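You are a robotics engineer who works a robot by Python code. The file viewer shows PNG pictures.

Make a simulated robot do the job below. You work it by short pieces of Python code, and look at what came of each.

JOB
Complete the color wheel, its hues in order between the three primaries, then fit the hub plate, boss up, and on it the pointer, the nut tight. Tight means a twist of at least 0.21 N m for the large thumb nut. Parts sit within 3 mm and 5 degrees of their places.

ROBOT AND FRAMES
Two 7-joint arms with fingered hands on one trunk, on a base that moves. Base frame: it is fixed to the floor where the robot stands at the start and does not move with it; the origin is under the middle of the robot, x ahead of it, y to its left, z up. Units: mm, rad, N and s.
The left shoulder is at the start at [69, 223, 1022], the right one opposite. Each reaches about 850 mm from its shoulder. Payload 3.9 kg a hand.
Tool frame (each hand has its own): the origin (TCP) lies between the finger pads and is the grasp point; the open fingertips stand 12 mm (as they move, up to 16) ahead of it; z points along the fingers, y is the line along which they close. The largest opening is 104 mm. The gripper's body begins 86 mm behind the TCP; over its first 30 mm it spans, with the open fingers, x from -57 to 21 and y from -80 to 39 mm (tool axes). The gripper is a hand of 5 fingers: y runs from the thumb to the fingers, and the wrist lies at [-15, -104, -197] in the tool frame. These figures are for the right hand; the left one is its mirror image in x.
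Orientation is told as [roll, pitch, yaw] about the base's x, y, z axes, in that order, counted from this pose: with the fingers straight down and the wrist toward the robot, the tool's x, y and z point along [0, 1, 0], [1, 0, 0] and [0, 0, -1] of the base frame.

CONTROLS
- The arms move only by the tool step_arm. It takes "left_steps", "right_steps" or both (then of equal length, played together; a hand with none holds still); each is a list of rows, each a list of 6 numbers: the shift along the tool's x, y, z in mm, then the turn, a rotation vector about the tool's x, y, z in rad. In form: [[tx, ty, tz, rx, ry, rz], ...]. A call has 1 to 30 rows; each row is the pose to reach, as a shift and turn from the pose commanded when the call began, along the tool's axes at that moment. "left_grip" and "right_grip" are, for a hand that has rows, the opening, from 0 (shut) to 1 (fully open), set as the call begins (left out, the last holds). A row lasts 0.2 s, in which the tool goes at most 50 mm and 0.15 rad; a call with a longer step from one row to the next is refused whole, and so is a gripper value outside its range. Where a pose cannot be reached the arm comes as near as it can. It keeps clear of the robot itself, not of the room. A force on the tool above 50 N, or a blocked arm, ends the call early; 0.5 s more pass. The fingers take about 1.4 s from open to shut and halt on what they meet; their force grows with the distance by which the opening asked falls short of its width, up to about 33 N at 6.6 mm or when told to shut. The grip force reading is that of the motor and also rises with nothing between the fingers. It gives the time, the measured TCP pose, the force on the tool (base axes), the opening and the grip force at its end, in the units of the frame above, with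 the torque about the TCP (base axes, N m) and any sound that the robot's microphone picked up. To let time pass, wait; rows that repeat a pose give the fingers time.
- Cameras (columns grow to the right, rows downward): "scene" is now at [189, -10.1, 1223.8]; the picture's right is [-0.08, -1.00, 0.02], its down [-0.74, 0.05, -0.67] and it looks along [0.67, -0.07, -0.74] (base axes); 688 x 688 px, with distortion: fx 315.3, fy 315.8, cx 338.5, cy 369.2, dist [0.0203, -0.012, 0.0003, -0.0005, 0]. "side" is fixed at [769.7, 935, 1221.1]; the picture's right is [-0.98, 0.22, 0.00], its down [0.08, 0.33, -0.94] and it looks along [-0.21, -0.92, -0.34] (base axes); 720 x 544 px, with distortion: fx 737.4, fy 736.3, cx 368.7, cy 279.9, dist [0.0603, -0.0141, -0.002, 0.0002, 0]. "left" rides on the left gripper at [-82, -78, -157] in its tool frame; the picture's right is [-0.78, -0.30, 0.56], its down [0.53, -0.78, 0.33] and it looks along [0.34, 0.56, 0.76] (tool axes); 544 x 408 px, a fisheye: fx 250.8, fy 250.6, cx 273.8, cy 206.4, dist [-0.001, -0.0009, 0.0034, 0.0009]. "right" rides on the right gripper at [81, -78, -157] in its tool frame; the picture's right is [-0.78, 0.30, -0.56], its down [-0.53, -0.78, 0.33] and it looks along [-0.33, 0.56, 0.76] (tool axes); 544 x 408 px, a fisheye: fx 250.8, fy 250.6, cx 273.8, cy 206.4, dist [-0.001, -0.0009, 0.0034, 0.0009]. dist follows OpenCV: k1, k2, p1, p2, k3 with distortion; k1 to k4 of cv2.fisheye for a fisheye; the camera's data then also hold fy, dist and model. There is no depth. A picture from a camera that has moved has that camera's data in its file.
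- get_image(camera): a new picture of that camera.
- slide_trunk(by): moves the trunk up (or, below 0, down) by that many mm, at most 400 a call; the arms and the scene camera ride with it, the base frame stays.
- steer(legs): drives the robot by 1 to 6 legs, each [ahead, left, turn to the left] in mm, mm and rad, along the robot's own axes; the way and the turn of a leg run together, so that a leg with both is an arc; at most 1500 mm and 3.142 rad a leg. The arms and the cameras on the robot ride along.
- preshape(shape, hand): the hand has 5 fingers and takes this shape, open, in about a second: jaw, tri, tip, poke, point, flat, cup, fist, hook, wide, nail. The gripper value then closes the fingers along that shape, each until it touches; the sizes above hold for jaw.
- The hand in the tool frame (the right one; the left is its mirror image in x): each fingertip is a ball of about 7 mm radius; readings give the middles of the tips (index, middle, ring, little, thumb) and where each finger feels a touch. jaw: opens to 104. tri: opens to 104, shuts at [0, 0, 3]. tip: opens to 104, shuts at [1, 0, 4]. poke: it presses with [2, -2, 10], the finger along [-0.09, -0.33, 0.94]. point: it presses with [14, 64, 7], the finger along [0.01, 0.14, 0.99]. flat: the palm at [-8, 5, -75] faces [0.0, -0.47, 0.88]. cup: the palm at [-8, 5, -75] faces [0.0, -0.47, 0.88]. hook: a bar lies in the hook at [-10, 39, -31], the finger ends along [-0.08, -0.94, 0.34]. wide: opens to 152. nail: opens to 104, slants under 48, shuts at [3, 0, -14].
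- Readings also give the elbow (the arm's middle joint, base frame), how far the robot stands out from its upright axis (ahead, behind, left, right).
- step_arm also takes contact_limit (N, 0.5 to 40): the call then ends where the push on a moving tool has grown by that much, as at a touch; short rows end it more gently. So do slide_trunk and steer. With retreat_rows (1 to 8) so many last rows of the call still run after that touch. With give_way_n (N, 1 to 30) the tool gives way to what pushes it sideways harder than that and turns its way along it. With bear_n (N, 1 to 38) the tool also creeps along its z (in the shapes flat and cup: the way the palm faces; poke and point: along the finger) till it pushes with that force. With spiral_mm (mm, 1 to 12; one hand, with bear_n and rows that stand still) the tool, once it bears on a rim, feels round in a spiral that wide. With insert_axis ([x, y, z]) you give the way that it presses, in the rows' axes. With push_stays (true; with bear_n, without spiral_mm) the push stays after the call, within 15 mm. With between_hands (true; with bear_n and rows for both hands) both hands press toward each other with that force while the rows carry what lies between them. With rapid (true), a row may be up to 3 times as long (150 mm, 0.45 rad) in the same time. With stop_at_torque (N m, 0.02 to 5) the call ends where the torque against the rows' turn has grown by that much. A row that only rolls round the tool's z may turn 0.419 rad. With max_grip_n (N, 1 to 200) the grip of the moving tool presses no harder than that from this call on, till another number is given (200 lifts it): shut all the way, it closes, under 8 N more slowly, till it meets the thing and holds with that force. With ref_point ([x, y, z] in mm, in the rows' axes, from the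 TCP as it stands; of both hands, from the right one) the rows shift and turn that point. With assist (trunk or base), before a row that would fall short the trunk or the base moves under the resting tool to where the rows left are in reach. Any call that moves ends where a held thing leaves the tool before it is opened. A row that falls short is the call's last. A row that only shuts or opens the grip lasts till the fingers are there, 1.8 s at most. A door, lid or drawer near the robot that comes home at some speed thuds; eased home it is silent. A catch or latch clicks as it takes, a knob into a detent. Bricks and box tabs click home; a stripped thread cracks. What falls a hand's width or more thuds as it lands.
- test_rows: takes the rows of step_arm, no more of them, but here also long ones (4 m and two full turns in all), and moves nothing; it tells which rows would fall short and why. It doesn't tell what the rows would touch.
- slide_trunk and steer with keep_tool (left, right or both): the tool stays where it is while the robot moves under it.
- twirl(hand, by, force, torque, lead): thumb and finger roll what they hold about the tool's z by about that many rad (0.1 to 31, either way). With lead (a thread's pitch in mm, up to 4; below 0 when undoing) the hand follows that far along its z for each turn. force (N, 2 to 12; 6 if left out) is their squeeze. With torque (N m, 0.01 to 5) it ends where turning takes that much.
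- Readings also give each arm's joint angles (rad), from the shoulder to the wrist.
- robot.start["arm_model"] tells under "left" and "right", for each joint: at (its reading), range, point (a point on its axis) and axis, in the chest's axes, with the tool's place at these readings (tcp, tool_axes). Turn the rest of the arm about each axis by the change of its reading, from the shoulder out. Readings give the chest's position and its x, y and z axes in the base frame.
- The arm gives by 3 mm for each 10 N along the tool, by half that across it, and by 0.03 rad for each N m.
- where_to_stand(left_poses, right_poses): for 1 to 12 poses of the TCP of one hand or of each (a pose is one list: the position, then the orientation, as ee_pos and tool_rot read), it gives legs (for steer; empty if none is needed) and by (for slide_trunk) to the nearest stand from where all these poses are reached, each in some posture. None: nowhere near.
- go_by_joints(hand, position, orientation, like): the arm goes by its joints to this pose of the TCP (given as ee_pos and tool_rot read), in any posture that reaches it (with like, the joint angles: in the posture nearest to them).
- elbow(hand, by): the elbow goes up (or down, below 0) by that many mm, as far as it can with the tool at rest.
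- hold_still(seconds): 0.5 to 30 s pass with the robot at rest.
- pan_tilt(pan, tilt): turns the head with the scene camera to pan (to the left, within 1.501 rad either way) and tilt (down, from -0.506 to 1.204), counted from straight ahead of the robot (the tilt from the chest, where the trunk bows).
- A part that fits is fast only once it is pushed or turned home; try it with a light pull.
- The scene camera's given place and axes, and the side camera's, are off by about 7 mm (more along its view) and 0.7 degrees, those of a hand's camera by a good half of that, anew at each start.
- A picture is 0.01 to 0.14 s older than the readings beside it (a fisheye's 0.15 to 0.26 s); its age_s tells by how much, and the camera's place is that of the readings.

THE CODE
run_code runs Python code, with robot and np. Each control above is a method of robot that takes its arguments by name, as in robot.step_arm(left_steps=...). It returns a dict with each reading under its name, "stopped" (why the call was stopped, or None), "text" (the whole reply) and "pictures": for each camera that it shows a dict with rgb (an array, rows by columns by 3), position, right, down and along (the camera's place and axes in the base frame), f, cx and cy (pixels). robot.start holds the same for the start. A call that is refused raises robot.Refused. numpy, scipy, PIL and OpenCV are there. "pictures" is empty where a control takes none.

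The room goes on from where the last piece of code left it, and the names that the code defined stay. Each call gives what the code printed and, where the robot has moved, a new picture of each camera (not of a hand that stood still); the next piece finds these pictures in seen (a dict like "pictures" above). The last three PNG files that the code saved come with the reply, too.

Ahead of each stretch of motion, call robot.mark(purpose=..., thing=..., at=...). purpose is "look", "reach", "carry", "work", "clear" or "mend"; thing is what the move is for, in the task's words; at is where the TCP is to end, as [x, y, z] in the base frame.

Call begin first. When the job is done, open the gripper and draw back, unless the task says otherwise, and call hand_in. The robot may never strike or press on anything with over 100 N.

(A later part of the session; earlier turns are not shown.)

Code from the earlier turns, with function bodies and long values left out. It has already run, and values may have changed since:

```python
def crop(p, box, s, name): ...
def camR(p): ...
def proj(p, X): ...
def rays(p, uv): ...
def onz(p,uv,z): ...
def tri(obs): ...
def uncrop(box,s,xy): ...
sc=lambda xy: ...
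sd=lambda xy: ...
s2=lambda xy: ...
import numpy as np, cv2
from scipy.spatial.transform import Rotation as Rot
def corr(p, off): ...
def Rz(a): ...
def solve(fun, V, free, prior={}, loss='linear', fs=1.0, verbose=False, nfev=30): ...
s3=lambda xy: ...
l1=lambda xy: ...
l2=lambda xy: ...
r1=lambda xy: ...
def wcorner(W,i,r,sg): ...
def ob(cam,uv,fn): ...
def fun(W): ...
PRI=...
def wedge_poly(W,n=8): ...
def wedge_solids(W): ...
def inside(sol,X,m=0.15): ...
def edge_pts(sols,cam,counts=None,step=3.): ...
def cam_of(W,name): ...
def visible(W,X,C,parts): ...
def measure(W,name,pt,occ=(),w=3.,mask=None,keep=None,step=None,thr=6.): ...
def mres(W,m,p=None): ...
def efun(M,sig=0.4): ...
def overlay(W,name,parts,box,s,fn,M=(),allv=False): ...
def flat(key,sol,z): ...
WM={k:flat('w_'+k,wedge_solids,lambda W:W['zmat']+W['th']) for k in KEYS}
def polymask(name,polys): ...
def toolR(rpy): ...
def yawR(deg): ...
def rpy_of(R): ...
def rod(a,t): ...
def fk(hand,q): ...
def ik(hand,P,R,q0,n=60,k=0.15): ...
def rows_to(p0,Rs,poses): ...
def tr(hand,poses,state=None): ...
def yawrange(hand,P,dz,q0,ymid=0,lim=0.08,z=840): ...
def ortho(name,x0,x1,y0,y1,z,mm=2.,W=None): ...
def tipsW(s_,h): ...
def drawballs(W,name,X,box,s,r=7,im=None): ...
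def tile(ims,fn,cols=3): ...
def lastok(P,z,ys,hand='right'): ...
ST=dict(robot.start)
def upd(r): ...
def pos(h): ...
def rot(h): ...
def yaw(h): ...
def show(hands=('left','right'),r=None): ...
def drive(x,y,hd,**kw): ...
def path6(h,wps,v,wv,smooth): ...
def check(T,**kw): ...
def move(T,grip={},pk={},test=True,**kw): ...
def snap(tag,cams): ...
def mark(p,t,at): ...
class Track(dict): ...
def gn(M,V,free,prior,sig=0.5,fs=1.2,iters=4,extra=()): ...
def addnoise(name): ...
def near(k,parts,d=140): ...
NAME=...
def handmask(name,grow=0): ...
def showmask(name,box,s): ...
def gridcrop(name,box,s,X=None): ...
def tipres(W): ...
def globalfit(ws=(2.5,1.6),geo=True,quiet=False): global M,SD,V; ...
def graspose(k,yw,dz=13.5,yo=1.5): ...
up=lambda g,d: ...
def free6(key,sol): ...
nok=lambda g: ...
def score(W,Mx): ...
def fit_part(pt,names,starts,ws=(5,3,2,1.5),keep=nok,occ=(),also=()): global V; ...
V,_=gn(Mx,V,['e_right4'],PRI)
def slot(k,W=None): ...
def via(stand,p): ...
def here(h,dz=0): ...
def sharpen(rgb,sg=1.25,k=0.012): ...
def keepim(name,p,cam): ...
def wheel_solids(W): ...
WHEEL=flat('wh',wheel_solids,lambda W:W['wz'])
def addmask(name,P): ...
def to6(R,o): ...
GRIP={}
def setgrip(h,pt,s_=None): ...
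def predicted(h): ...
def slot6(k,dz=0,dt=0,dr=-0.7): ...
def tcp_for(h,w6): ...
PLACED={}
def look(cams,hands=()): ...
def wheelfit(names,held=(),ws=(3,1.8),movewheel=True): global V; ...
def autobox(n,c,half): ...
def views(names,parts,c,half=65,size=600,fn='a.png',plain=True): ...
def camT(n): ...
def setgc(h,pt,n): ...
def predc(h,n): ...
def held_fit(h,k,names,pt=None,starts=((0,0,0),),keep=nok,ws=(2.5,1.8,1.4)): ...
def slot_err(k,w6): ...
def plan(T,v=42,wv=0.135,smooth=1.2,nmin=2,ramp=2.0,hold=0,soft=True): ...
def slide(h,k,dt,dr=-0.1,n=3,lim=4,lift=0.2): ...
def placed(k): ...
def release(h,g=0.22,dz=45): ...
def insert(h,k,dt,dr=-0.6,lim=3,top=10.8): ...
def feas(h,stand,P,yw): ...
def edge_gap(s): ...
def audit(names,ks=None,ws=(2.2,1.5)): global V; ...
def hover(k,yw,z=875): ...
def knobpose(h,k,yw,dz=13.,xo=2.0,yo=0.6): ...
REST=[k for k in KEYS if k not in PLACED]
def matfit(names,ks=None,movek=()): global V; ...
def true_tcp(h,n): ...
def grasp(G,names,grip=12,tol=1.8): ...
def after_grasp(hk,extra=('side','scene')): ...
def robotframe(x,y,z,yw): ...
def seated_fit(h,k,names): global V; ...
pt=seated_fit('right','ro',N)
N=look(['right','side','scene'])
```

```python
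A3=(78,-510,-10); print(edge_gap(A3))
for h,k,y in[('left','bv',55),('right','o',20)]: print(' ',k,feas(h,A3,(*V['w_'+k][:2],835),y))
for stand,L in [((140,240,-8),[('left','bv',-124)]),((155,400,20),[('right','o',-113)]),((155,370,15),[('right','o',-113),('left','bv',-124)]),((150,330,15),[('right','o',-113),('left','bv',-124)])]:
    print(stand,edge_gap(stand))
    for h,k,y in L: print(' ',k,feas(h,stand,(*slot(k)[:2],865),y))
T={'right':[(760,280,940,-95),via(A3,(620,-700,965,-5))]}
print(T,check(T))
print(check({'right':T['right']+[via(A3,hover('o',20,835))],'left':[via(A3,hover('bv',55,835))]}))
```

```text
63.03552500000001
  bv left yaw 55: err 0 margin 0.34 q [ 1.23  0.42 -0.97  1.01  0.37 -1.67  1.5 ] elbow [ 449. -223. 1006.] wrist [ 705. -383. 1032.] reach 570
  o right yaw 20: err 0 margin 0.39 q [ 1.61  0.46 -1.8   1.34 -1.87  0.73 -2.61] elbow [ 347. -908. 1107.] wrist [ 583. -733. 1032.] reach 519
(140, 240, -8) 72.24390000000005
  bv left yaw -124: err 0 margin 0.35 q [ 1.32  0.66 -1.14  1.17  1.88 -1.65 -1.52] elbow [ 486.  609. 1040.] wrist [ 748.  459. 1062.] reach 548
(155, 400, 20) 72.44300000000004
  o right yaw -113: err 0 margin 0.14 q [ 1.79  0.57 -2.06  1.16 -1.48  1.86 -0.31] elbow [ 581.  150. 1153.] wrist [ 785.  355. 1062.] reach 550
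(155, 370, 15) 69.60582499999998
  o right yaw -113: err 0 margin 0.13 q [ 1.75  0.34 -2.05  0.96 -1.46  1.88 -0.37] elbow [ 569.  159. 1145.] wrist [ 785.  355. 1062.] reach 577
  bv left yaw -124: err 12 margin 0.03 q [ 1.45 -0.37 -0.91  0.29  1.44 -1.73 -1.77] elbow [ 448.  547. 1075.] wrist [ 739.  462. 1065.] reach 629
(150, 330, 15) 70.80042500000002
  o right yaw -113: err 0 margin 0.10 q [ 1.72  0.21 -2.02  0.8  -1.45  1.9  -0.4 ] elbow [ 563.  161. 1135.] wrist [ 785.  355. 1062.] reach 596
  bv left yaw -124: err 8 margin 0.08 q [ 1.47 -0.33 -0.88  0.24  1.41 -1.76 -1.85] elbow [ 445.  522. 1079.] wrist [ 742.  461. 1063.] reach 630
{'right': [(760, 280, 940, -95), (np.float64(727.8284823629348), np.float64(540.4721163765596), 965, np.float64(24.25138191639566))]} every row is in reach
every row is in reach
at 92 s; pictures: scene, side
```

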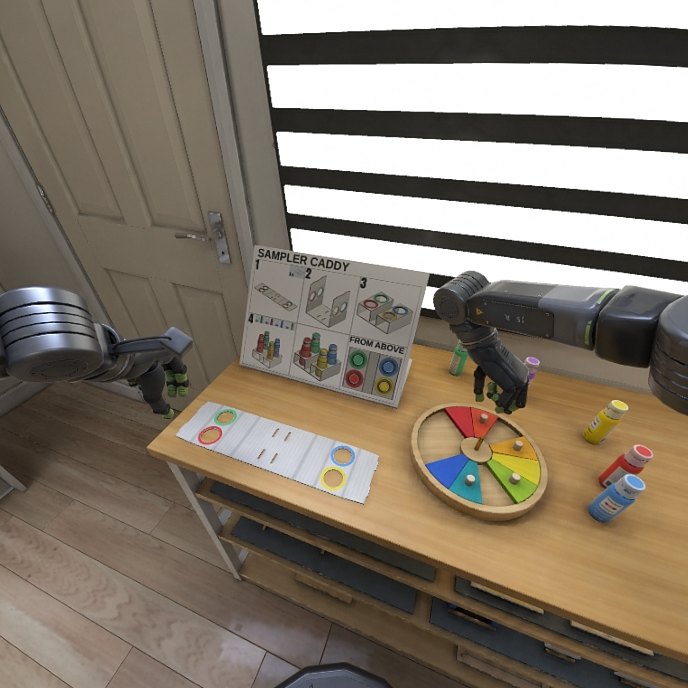

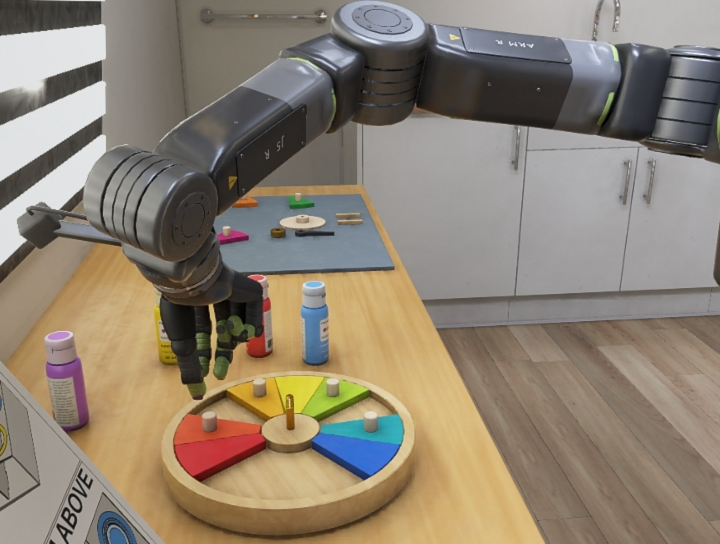

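```python
def legs_for(stands):
    bx,by,bh=ST['robot x, y, heading']; L=[]; mg=1e9
    for x,y,hd in stands:
        th=np.radians(hd)-bh; d=Rz(-bh)[:2,:2]@[x-bx,y-by]
        Vm=lambda t:np.array([[np.sin(t),-(1-np.cos(t))],[1-np.cos(t),np.sin(t)]])/th
        if abs(th)>1e-6:
            d=np.linalg.solve(Vm(th),d)
            for f in np.linspace(0,1,21): mg=min(mg,edge_gap(Rz(bh)[:2,:2]@Vm(th*f)@d+[bx,by]))
        mg=min(mg,edge_gap((x,y))); L.append([float(d[0]),float(d[1]),float(th)]); bx,by,bh=x,y,np.radians(hd)
    return L,mg
def drive2(*stands,ming=50):
    L,mg=legs_for(stands); print('legs',np.round(L,2).tolist(),'least gap',round(mg))
    if mg<ming: raise RuntimeError('too near the shelf')
    return upd(robot.steer(legs=L))
def knobpose(h,k,yw,dz=13.3,xo=0.0,yo=-0.8):
    x,y,_=V['w_'+k]; R=yawR(yw); o=np.array([x,y,0])-R@np.array([xo if h=='left' else -xo,yo,0])
    return (o[0],o[1],V['zmat']+V['th']+dz,yw)
gl,gr=knobpose('left','bv',55),knobpose('right','o',20)
mark('reach','blue-violet and orange wedges',gl)
move({'right':[(765,285,940,-95),(700,310,965,-20)]},grip={'right':0.3},pk=dict(soft=False)); show(['right'])
drive2((105,170,-10),A3); show(); print(edge_gap(ST['robot x, y, heading']))
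move({'left':[up(gl,60),up(gl,30)],'right':[up(gr,60),up(gr,30)]},pk=dict(v=36)); show()
N=look(['left','right','scene']); matfit(N[:2])
for h,n,g in(('left',N[0],gl),('right',N[1],gr)): print(h,'true',true_tcp(h,n)[0],'reading',pos(h),'goal',np.array(g))
tile([overlay(V,N[0],[WM[k] for k in REST],(200,100,500,350),3,None),overlay(V,N[1],[WM[k] for k in REST],(100,100,400,350),3,None)],'a.png',2)
```

```text
t 95.5 stopped None base [162.1, 441.4, 0.336]
right [701.2 311.2 966.2] rpy [ -0.11   0.06 -20.  ] F [-0.2, 0.5, 0.4] M [0.01, 0.02, 0.0] gap 29.7 f 0.1 q [2.201, 1.0, -2.089, 2.112, -1.986, 1.503, -1.361] elb [515.6, 45.8, 1211.6]
legs [[-79.66, -268.82, -0.51], [91.49, -674.36, 0.0]] least gap 63
t 101.0 stopped None base [55.2, -492.3, -0.196]
left [ 594.1 -371.   965.7] rpy [  0.11   0.06 -11.29] F [-0.3, 0.8, 0.0] M [-0.01, 0.01, 0.0] gap 29.5 f 0.0 q [2.206, 0.935, -2.117, 2.044, 1.204, -1.058, 1.22] elb [364.2, -68.2, 1221.8]
right [ 459.  -880.3  966.8] rpy [ -0.17   0.06 -50.48] F [-0.1, 0.0, -0.1] M [0.02, -0.03, -0.02] gap 29.7 f 0.1 q [2.201, 1.0, -2.089, 2.112, -1.986, 1.503, -1.361] elb [161.3, -1014.0, 1214.6]
87.40685825000003
t 104.0 stopped None base [55.3, -492.4, -0.196]
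left [ 777.3 -305.5  861.6] rpy [ 0.    0.29 55.  ] F [-0.9, -0.6, 0.1] M [0.01, 0.0, 0.01] gap 29.6 f 0.0 q [1.766, 0.415, -2.117, 0.942, 1.3, -1.318, 1.785] elb [457.3, -226.5, 1150.5]
right [ 677.  -681.6  862.7] rpy [-0.11 -0.06 19.82] F [0.9, 0.1, 0.0] M [0.0, 0.03, -0.02] gap 29.7 f 0.1 q [1.726, 0.386, -1.927, 1.241, -1.663, 0.674, -2.71] elb [331.7, -884.4, 1142.2]
left29 [-1.207  0.303  0.728 -0.071 -0.144  0.038] {'w_bv': 0.78, 'w_rv': 0.78}
right29 [-0.341 -0.578  1.558  0.03  -0.096  0.087] {'w_o': 0.58, 'w_g': 0.88, 'w_v': 0.62}
left true [ 776.059 -304.059  861.857] reading [ 777.3 -305.5  861.6] goal [ 778.044 -305.438  831.426   55.   ]
right true [ 677.996 -680.836  861.329] reading [ 677.  -681.6  862.7] goal [ 676.64  -682.859  831.426   20.   ]
at 104 s; pictures: scene, right, left, side, a.png
```

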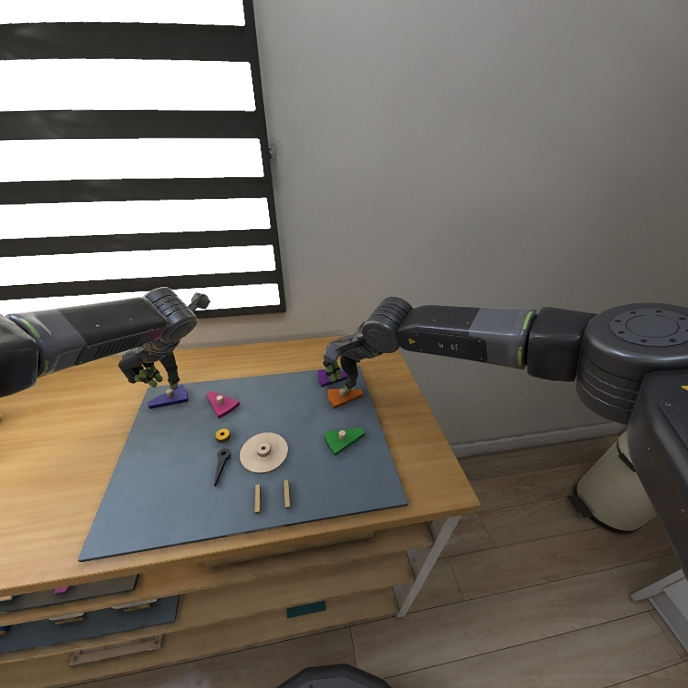

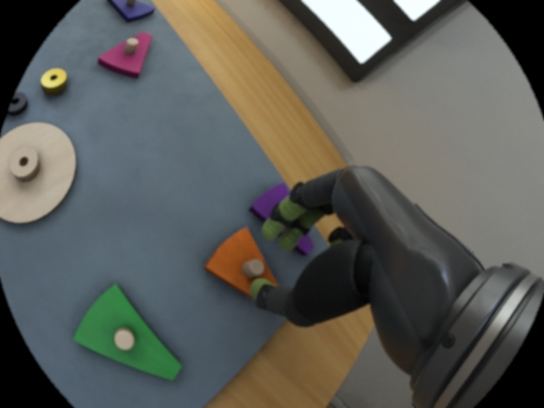

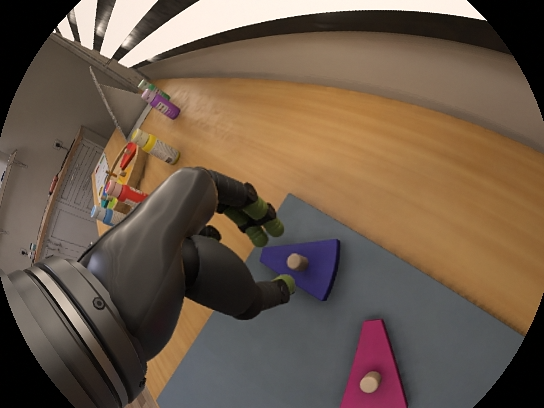

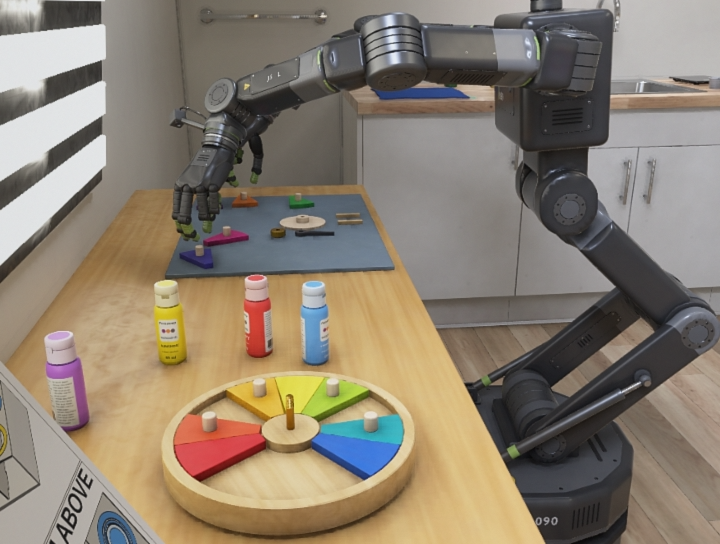

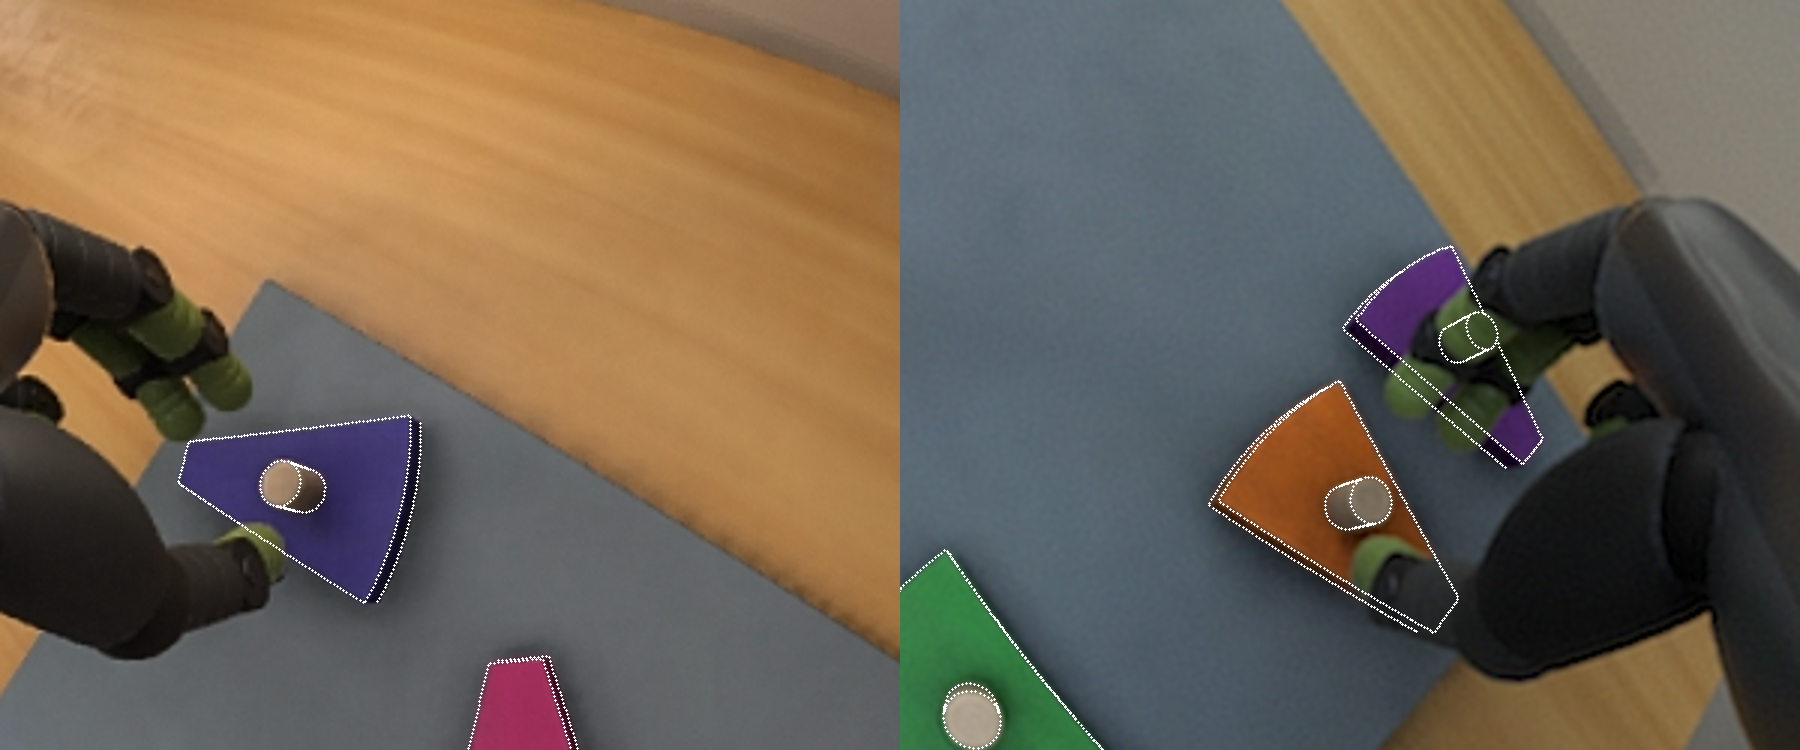

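```python
def grasp(G,names,grip=10,tol=np.array([1.1,1.8,1.5])):
    T={}
    for h,g in G.items():
        n=[x for x in names if x.startswith(h)][0]; d=pos(h)-true_tcp(h,n)[0]; gg=(g[0]+d[0],g[1]+d[1],g[2]+d[2],g[3]); T[h]=[up(gg,14),gg]
    move(T,pk=dict(v=9),contact_limit=4); show(list(G))
    if ST['stopped']: print('STOPPED'); return False
    N=look(list(G)); matfit(N); rows={}
    for h,n in zip(G,N):
        e=(np.array(G[h][:3])-true_tcp(h,n)[0])@rot(h); print(h,'goal-true in tool',e)
        if np.abs(e).max()>4.5: print('too far off'); return False
        e=np.where(np.abs(e)>tol,e*0.8,0)
        rows[h+'_steps']=[np.r_[e,0,0,0].tolist()]; rows[h+'_grip']=0.0
    if any(np.any(np.array(rows[h+'_steps'])!=0) for h in G):
        for h in G: rows[h+'_steps']=rows[h+'_steps']*6
    upd(robot.step_arm(**rows,max_grip_n=grip)); show(list(G))
    for h in G: print(h,ST[h+'_fingertips'],ST.get(h+'_touch'))
    return True
if grasp({'left':gl,'right':gr},N):
    after_grasp({'left':'bv','right':'o'},())
    for h,k in(('left','bv'),('right','o')): print(k,tcp_for(h,slot6(k,14)))
```

```text
t 105.9 stopped None base [55.3, -492.4, -0.196]
left [ 780.4 -307.8  830.6] rpy [ 0.29 -0.11 54.89] F [0.3, -1.4, -0.3] M [0.02, 0.04, -0.01] gap 29.6 f 0.1 q [1.7, 0.386, -2.114, 0.885, 1.274, -1.283, 1.799] elb [461.9, -238.2, 1130.2]
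right [ 674.9 -683.7  832. ] rpy [-0.17  0.11 20.28] F [0.5, 0.6, -0.7] M [0.0, -0.01, 0.01] gap 29.7 f 0.2 q [1.672, 0.38, -1.937, 1.215, -1.688, 0.628, -2.721] elb [332.2, -880.9, 1126.0]
left30 [-1.11   0.681 -0.286 -0.085 -0.117  0.104] {'w_bv': 0.78, 'w_rv': 0.82}
right30 [-0.831 -0.669  0.58   0.13  -0.02   0.166] {'w_o': 0.63, 'w_g': 0.9, 'w_v': 0.65}
left goal-true in tool [1.675 1.055 0.004]
right goal-true in tool [-0.957  1.003 -0.133]
t 107.6 stopped None base [55.3, -492.4, -0.196]
left [ 777.9 -307.   830.8] rpy [ 0.29 -0.11 54.89] F [-0.2, -0.7, 1.1] M [-0.01, -0.04, -0.01] gap 4.7 f 10.1 q [1.7, 0.389, -2.115, 0.892, 1.274, -1.283, 1.801] elb [458.1, -237.8, 1130.0]
right [ 674.6 -683.9  832.1] rpy [-0.17  0.11 20.28] F [0.2, 0.9, -0.7] M [0.0, 0.02, 0.01] gap 5.2 f 8.1 q [1.672, 0.38, -1.937, 1.215, -1.686, 0.628, -2.721] elb [332.2, -880.9, 1126.0]
left [[-9.1, 7.8, 3.9], [9.5, 9.9, 3.0], [24.8, -6.4, -59.2], [36.0, -7.7, -65.1], [-0.4, -11.1, 3.1]] [[-5.3, 5.2, 5.4], [5.9, 6.1, 3.6], None, None, [0.2, -6.9, 4.5]]
right [[8.8, 11.3, 4.3], [-9.0, 8.8, 4.0], [-25.4, -7.4, -58.8], [-35.8, -8.3, -64.3], [1.1, -9.3, 3.2]] [[5.6, 6.9, 3.5], [-4.2, 4.4, 4.3], None, None, [1.5, -5.0, 2.8]]
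left31 [-0.98   0.406  0.019 -0.019 -0.14   0.084] {'w_rv': 0.86}
right31 [-0.863 -0.468  1.251  0.086 -0.069  0.077] {'w_g': 0.89, 'w_v': 0.63}
bv score 0.81 [-0.567  0.449  0.259  0.125 -0.034 -0.74 ] in tool [-0.014  0.49  13.106]
o score 0.61 [-1.177  2.037 -0.023 -0.072  0.376 -2.444] in tool [ 1.759  0.12  12.615]
bv [677.798 380.445 858.866   0.554  -0.072 236.837]
o [ 756.007  253.62   858.366    0.324   -0.02  -109.975]
at 108 s; pictures: scene, right, left, side, a.png
```

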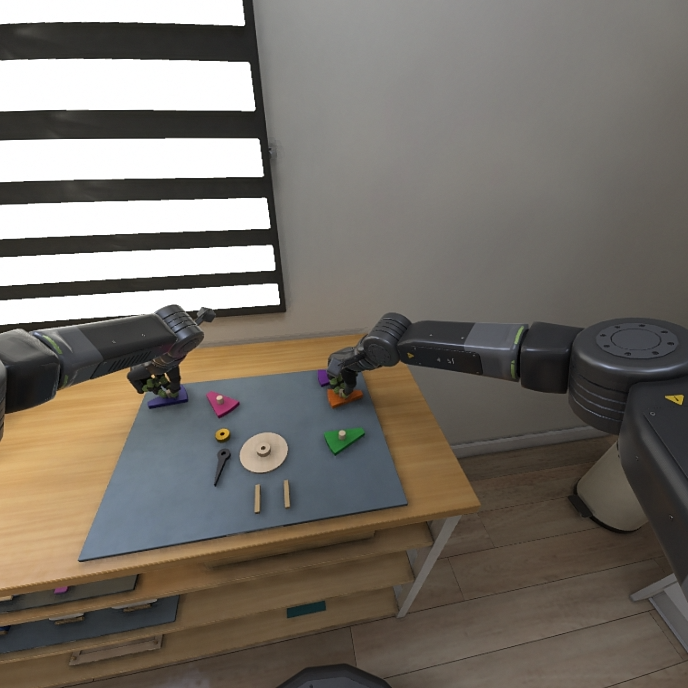

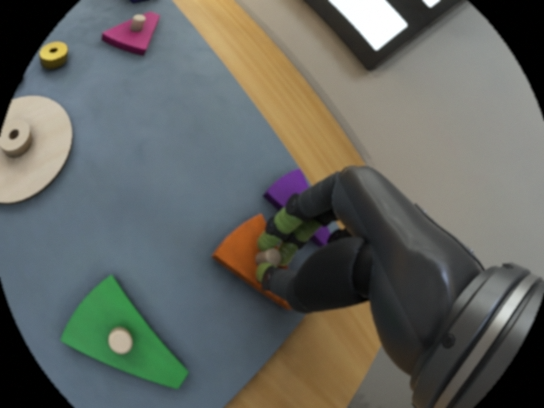

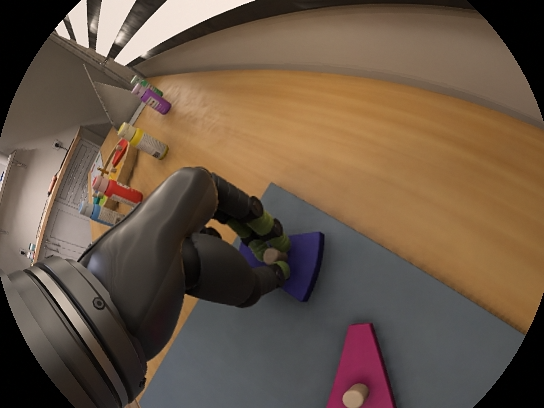

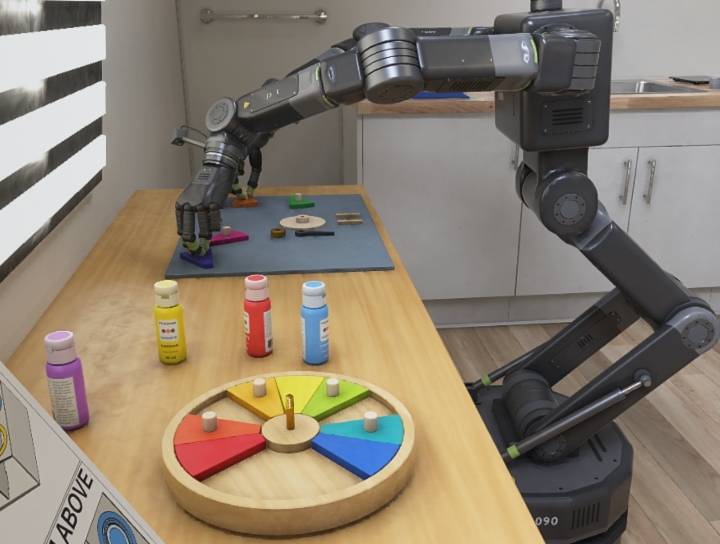

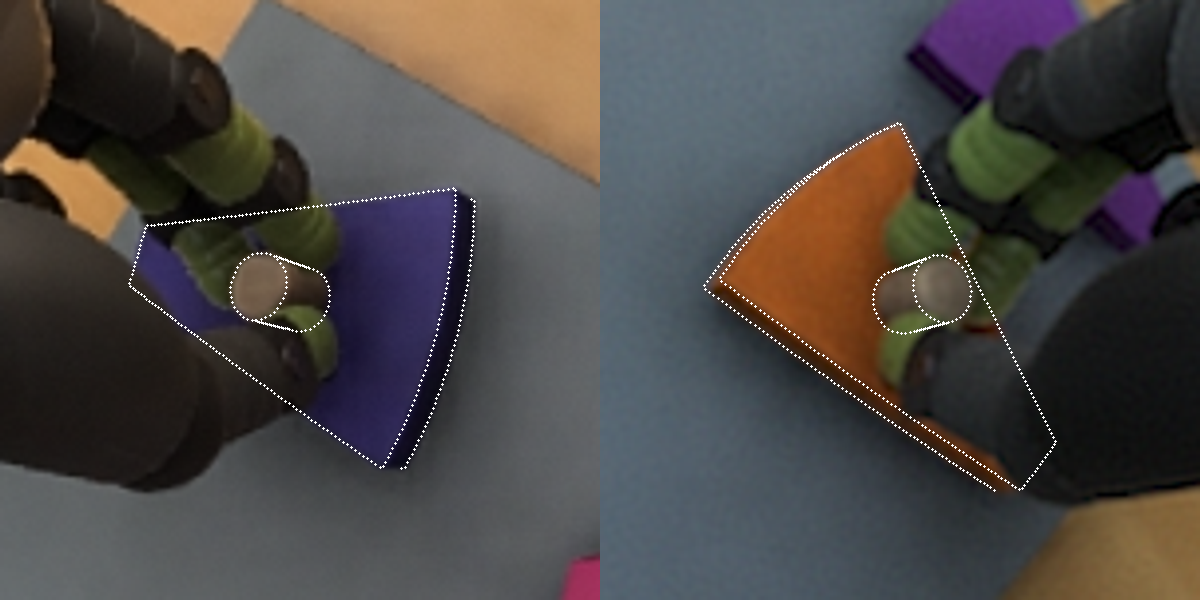

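```python
def wrapyaw(h,y):
    y=(y+180)%360-180
    return y-360 if (h=='right' and y>110) or (h=='left' and y>160) else y
def yaw(h): return wrapyaw(h,np.degrees(rpy_of(rot(h))[2]))
def tcp_for(h,w6):
    Rw=Rz(np.radians(w6[5]))@Rot.from_rotvec(np.radians([w6[3],w6[4],0])).as_matrix()
    Rt=Rw@GRIP[h][0].T; p=np.array(w6[:3])-Rt@GRIP[h][1]; e=np.degrees(rpy_of(Rt)); e[2]=wrapyaw(h,e[2])
    return np.r_[p,e]
B1=(138,240,-8)
t=tcp_for('left',slot6('bv',14,-1.2)); print(t)
T={'left':[here('left',55),via(B1,(t[0]-10,t[1]-10,960,t[5]+25))],'right':[here('right',55),via(B1,(600,-110,960,-55))]}
print(check(T,v=30),check({'left':T['left']+[via(B1,(*t[:2],845,t[5]))],'right':T['right']},v=60,wv=0.2))
mark('carry','blue-violet and orange wedges',t)
move(T,pk=dict(v=30,soft=False)); show(); print(ST['left_touch'],ST['right_touch'])
drive2(B1); show(); print(ST['left_touch'],ST['right_touch'])
move({'left':[np.r_[t[:2],t[2]+30,t[3:]],t]},pk=dict(v=30)); show(['left'])
N=look(['left','side','scene']); pt=held_fit('left','bv',N,starts=((0,0,0),(0,0,2),(0,0,-2))); views(N,[pt,WHEEL]+list(PLACED.values()),V['h_bv'][:3])
```

```text
[ 678.944  380.786  858.866    0.554   -0.072 -124.039]
every row is in reach every row is in reach
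t 113.2 stopped None base [55.3, -492.4, -0.196]
left [ 592.8 -393.2  960.7] rpy [   0.23   -0.11 -102.44] F [-0.3, 0.1, -0.8] M [0.01, 0.0, 0.0] gap 4.2 f 9.9 q [1.836, 0.873, -1.74, 1.478, 2.257, -1.218, -1.107] elb [402.1, -88.2, 1161.6]
right [ 497.3 -869.9  959.4] rpy [  0.23   0.17 -58.27] F [-0.3, 0.5, -0.2] M [0.01, -0.03, 0.03] gap 5.1 f 6.5 q [2.154, 0.834, -2.096, 1.953, -1.932, 1.517, -1.225] elb [209.2, -986.3, 1225.5]
[[-4.8, 5.2, 4.1], [4.7, 6.0, 3.5], None, None, [-0.2, -6.2, 2.1]] [[5.6, 8.1, 4.5], [-4.4, 4.2, 3.5], None, None, [1.0, -4.9, 3.4]]
legs [[-40.8, 736.02, 0.06]] least gap 74
t 117.7 stopped None base [135.8, 228.2, -0.129]
left [661.  366.7 960.8] rpy [  0.23  -0.06 -98.26] F [-0.5, -0.1, -1.0] M [0.0, 0.03, 0.0] gap 3.5 f 9.9 q [1.836, 0.874, -1.74, 1.48, 2.257, -1.218, -1.105] elb [448.1, 655.2, 1161.9]
right [ 598.4 -115.1  959.7] rpy [  0.11   0.29 -54.2 ] F [-0.2, 1.0, -0.2] M [-0.01, -0.03, 0.01] gap 4.7 f 7.1 q [2.154, 0.836, -2.096, 1.953, -1.934, 1.515, -1.225] elb [319.8, -251.7, 1226.0]
[[-6.1, 5.6, 4.8], [5.3, 5.7, 4.1], None, None, [0.6, -6.2, 3.0]] [[6.5, 8.5, 3.6], [-3.2, 4.8, 4.4], None, None, [0.8, -5.5, 3.5]]
t 119.5 stopped None base [135.8, 228.3, -0.129]
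left [678.7 381.4 857.6] rpy [   0.63    0.11 -124.22] F [-0.8, -0.1, -0.7] M [-0.01, -0.02, -0.01] gap 3.5 f 10.2 q [1.616, 0.693, -1.728, 1.138, 2.271, -1.438, -1.709] elb [484.9, 605.8, 1109.4]
wheel [700.655 305.754  17.183] e [-1.808 -0.397 -0.927  0.161 -0.056 -0.169] score {'left32': np.float64(0.67), 'side32': np.float64(0.64), 'scene32': np.float64(0.6)}
pred [678.669 379.997 846.029   0.082  -0.074 106.018] fit [678.405 380.101 845.244  -1.504   0.086 107.346] sd [0.051 0.087 0.098 0.216 0.152 0.118]
{'dr': -0.85, 'dt': -0.71, 'dz': 13.48, 'da': 0.16, 'roll': -1.5, 'pitch': 0.09}
at 119 s; pictures: scene, right, left, side, a.png
```

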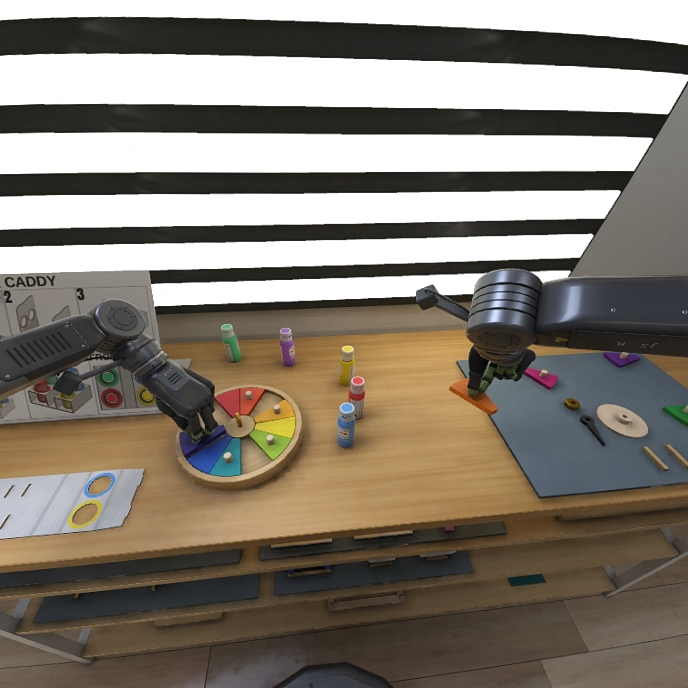

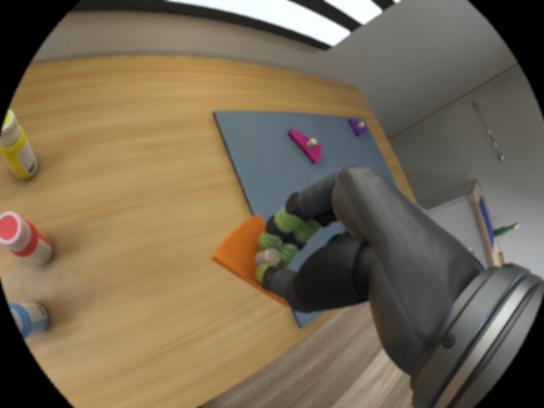

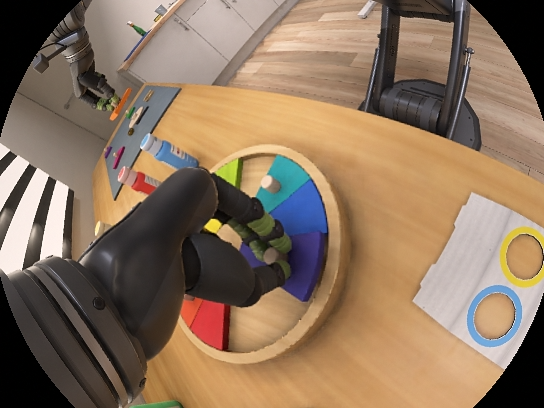

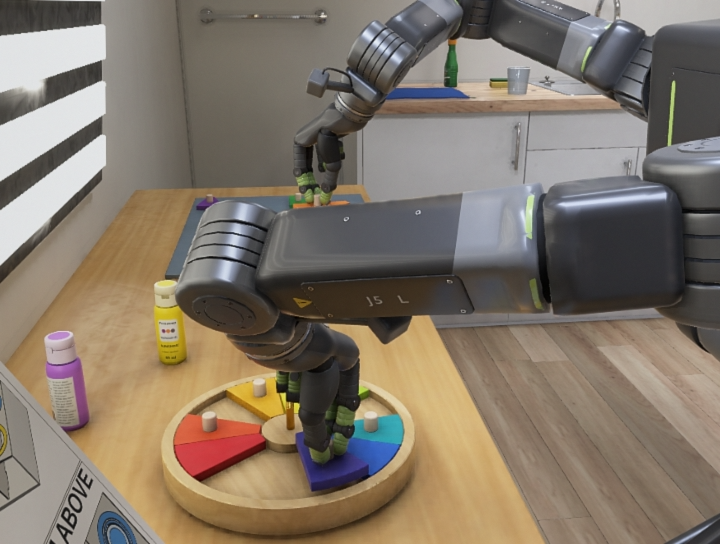

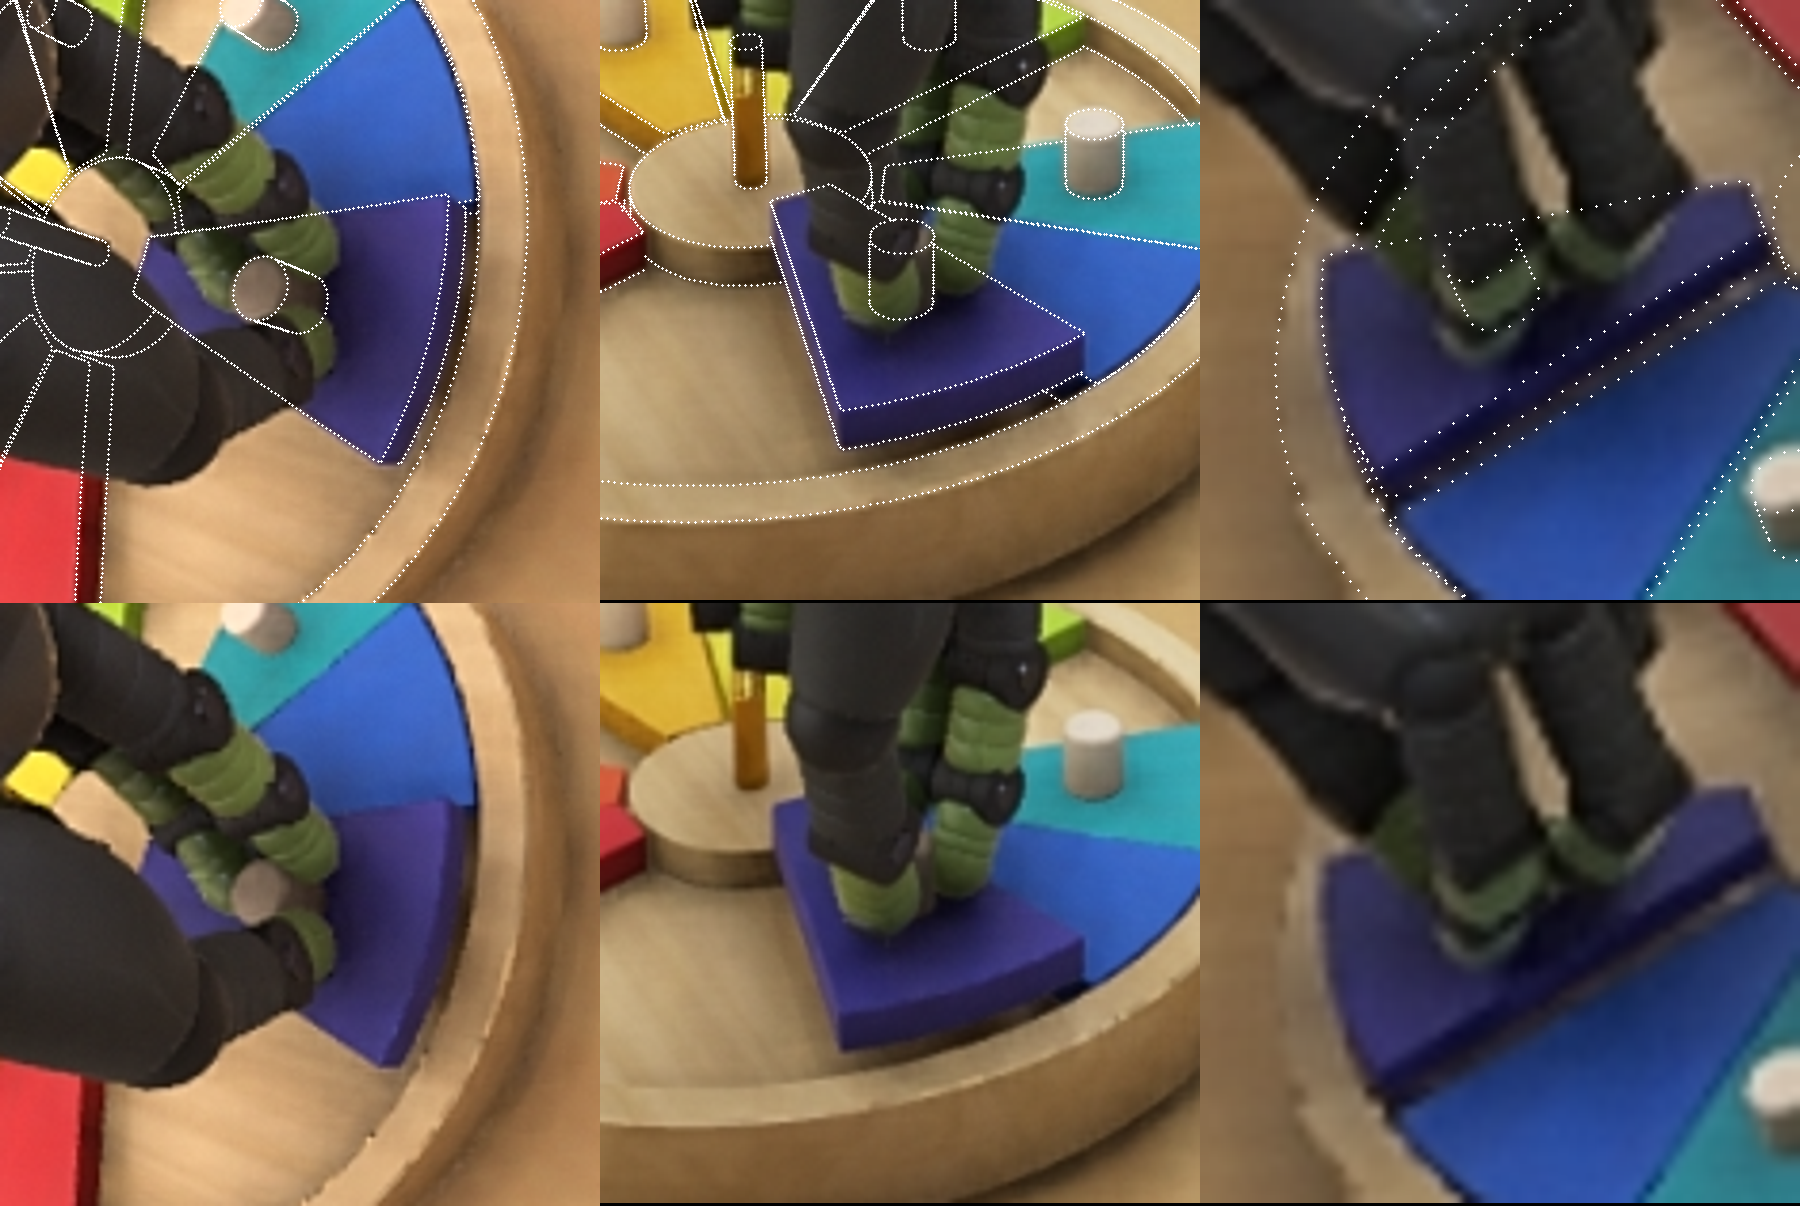

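```python
def insert(h,k,dt,dr=-0.6,da=0.,lim=3,top=10.8,tiltf=0.6):
    w=V['h_'+k]; z0=min(top,slot_err(k,w)['dz']); a=slot6(k)[5]+da
    def P(z): s=slot6(k,z,dt,dr); s[5]=a; s[3:5]=w[3:5]*(1-tiltf); return tcp_for(h,s)
    t1,t2=P(z0),P(-2)
    rows=rows_to(pos(h),rot(h),[(t[:3],toolR(np.radians(t[3:]))) for t in [t1+(t2-t1)*f for f in(0,0.08,0.28,0.52,0.76,1)]])
    r=upd(robot.step_arm(**{h+'_steps':rows},contact_limit=lim)); show([h]); return r
def nudge(h,k,dr,dt,da=0.,dz=0.1,n=3,lim=4):
    w0=V['h_'+k].copy(); w1=w0.copy(); w1[:3]+=Rz(np.radians(slot6(k)[5]))@[dr,dt,dz]; w1[5]+=da
    t0=np.r_[pos(h),np.degrees(rpy_of(rot(h))[:2]),yaw(h)]; t1=tcp_for(h,w1)
    rows=rows_to(pos(h),rot(h),[(t[:3],toolR(np.radians(t[3:]))) for t in [t0+(t1-t0)*f for f in list(np.arange(1,n)/(n-0.7))+[1]]])
    r=upd(robot.step_arm(**{h+'_steps':rows},contact_limit=lim)); show([h]); return r
insert('left','bv',-0.7,da=-0.3)
N=look(['left','side','scene']); pt=held_fit('left','bv',N); pt=seated_fit('left','bv',N); views(N,[pt,WHEEL]+list(PLACED.values()),V['h_bv'][:3])
```

```text
t 121.5 stopped stopped in row 6 (left hand): the force on the tool changed by as much as was asked; the commanded pose now lies on the row's line, as far along as the tool got base [135.8, 228.3, -0.129]
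left [678.9 381.8 845.1] rpy [  -0.17   -0.92 -124.39] F [-0.1, -0.6, 0.9] M [-0.06, 0.0, 0.01] gap 3.0 f 10.2 q [1.583, 0.677, -1.719, 1.098, 2.274, -1.449, -1.731] elb [481.1, 600.6, 1099.9]
wheel [700.641 305.745  17.309] e [-0.56  -0.785  0.286  0.168  0.072  0.032] score {'left33': np.float64(0.81), 'side33': np.float64(0.66), 'scene33': np.float64(0.51)}
pred [677.883 379.866 830.711  -0.333  -0.015 107.063] fit [677.75  381.432 832.222   0.074  -0.049 106.664] sd [0.054 0.103 0.121 0.26  0.187 0.125]
{'dr': 0.62, 'dt': -0.66, 'dz': 0.46, 'da': -0.64, 'roll': 0.07, 'pitch': -0.05}
seated {'left33': 0.74, 'side33': 0.51, 'scene33': 0.49} {'dr': 0.29, 'dt': -0.52, 'dz': 0.05, 'da': -0.68, 'roll': 0.0, 'pitch': -0.01}
at 121 s; pictures: scene, left, side, a.png
```

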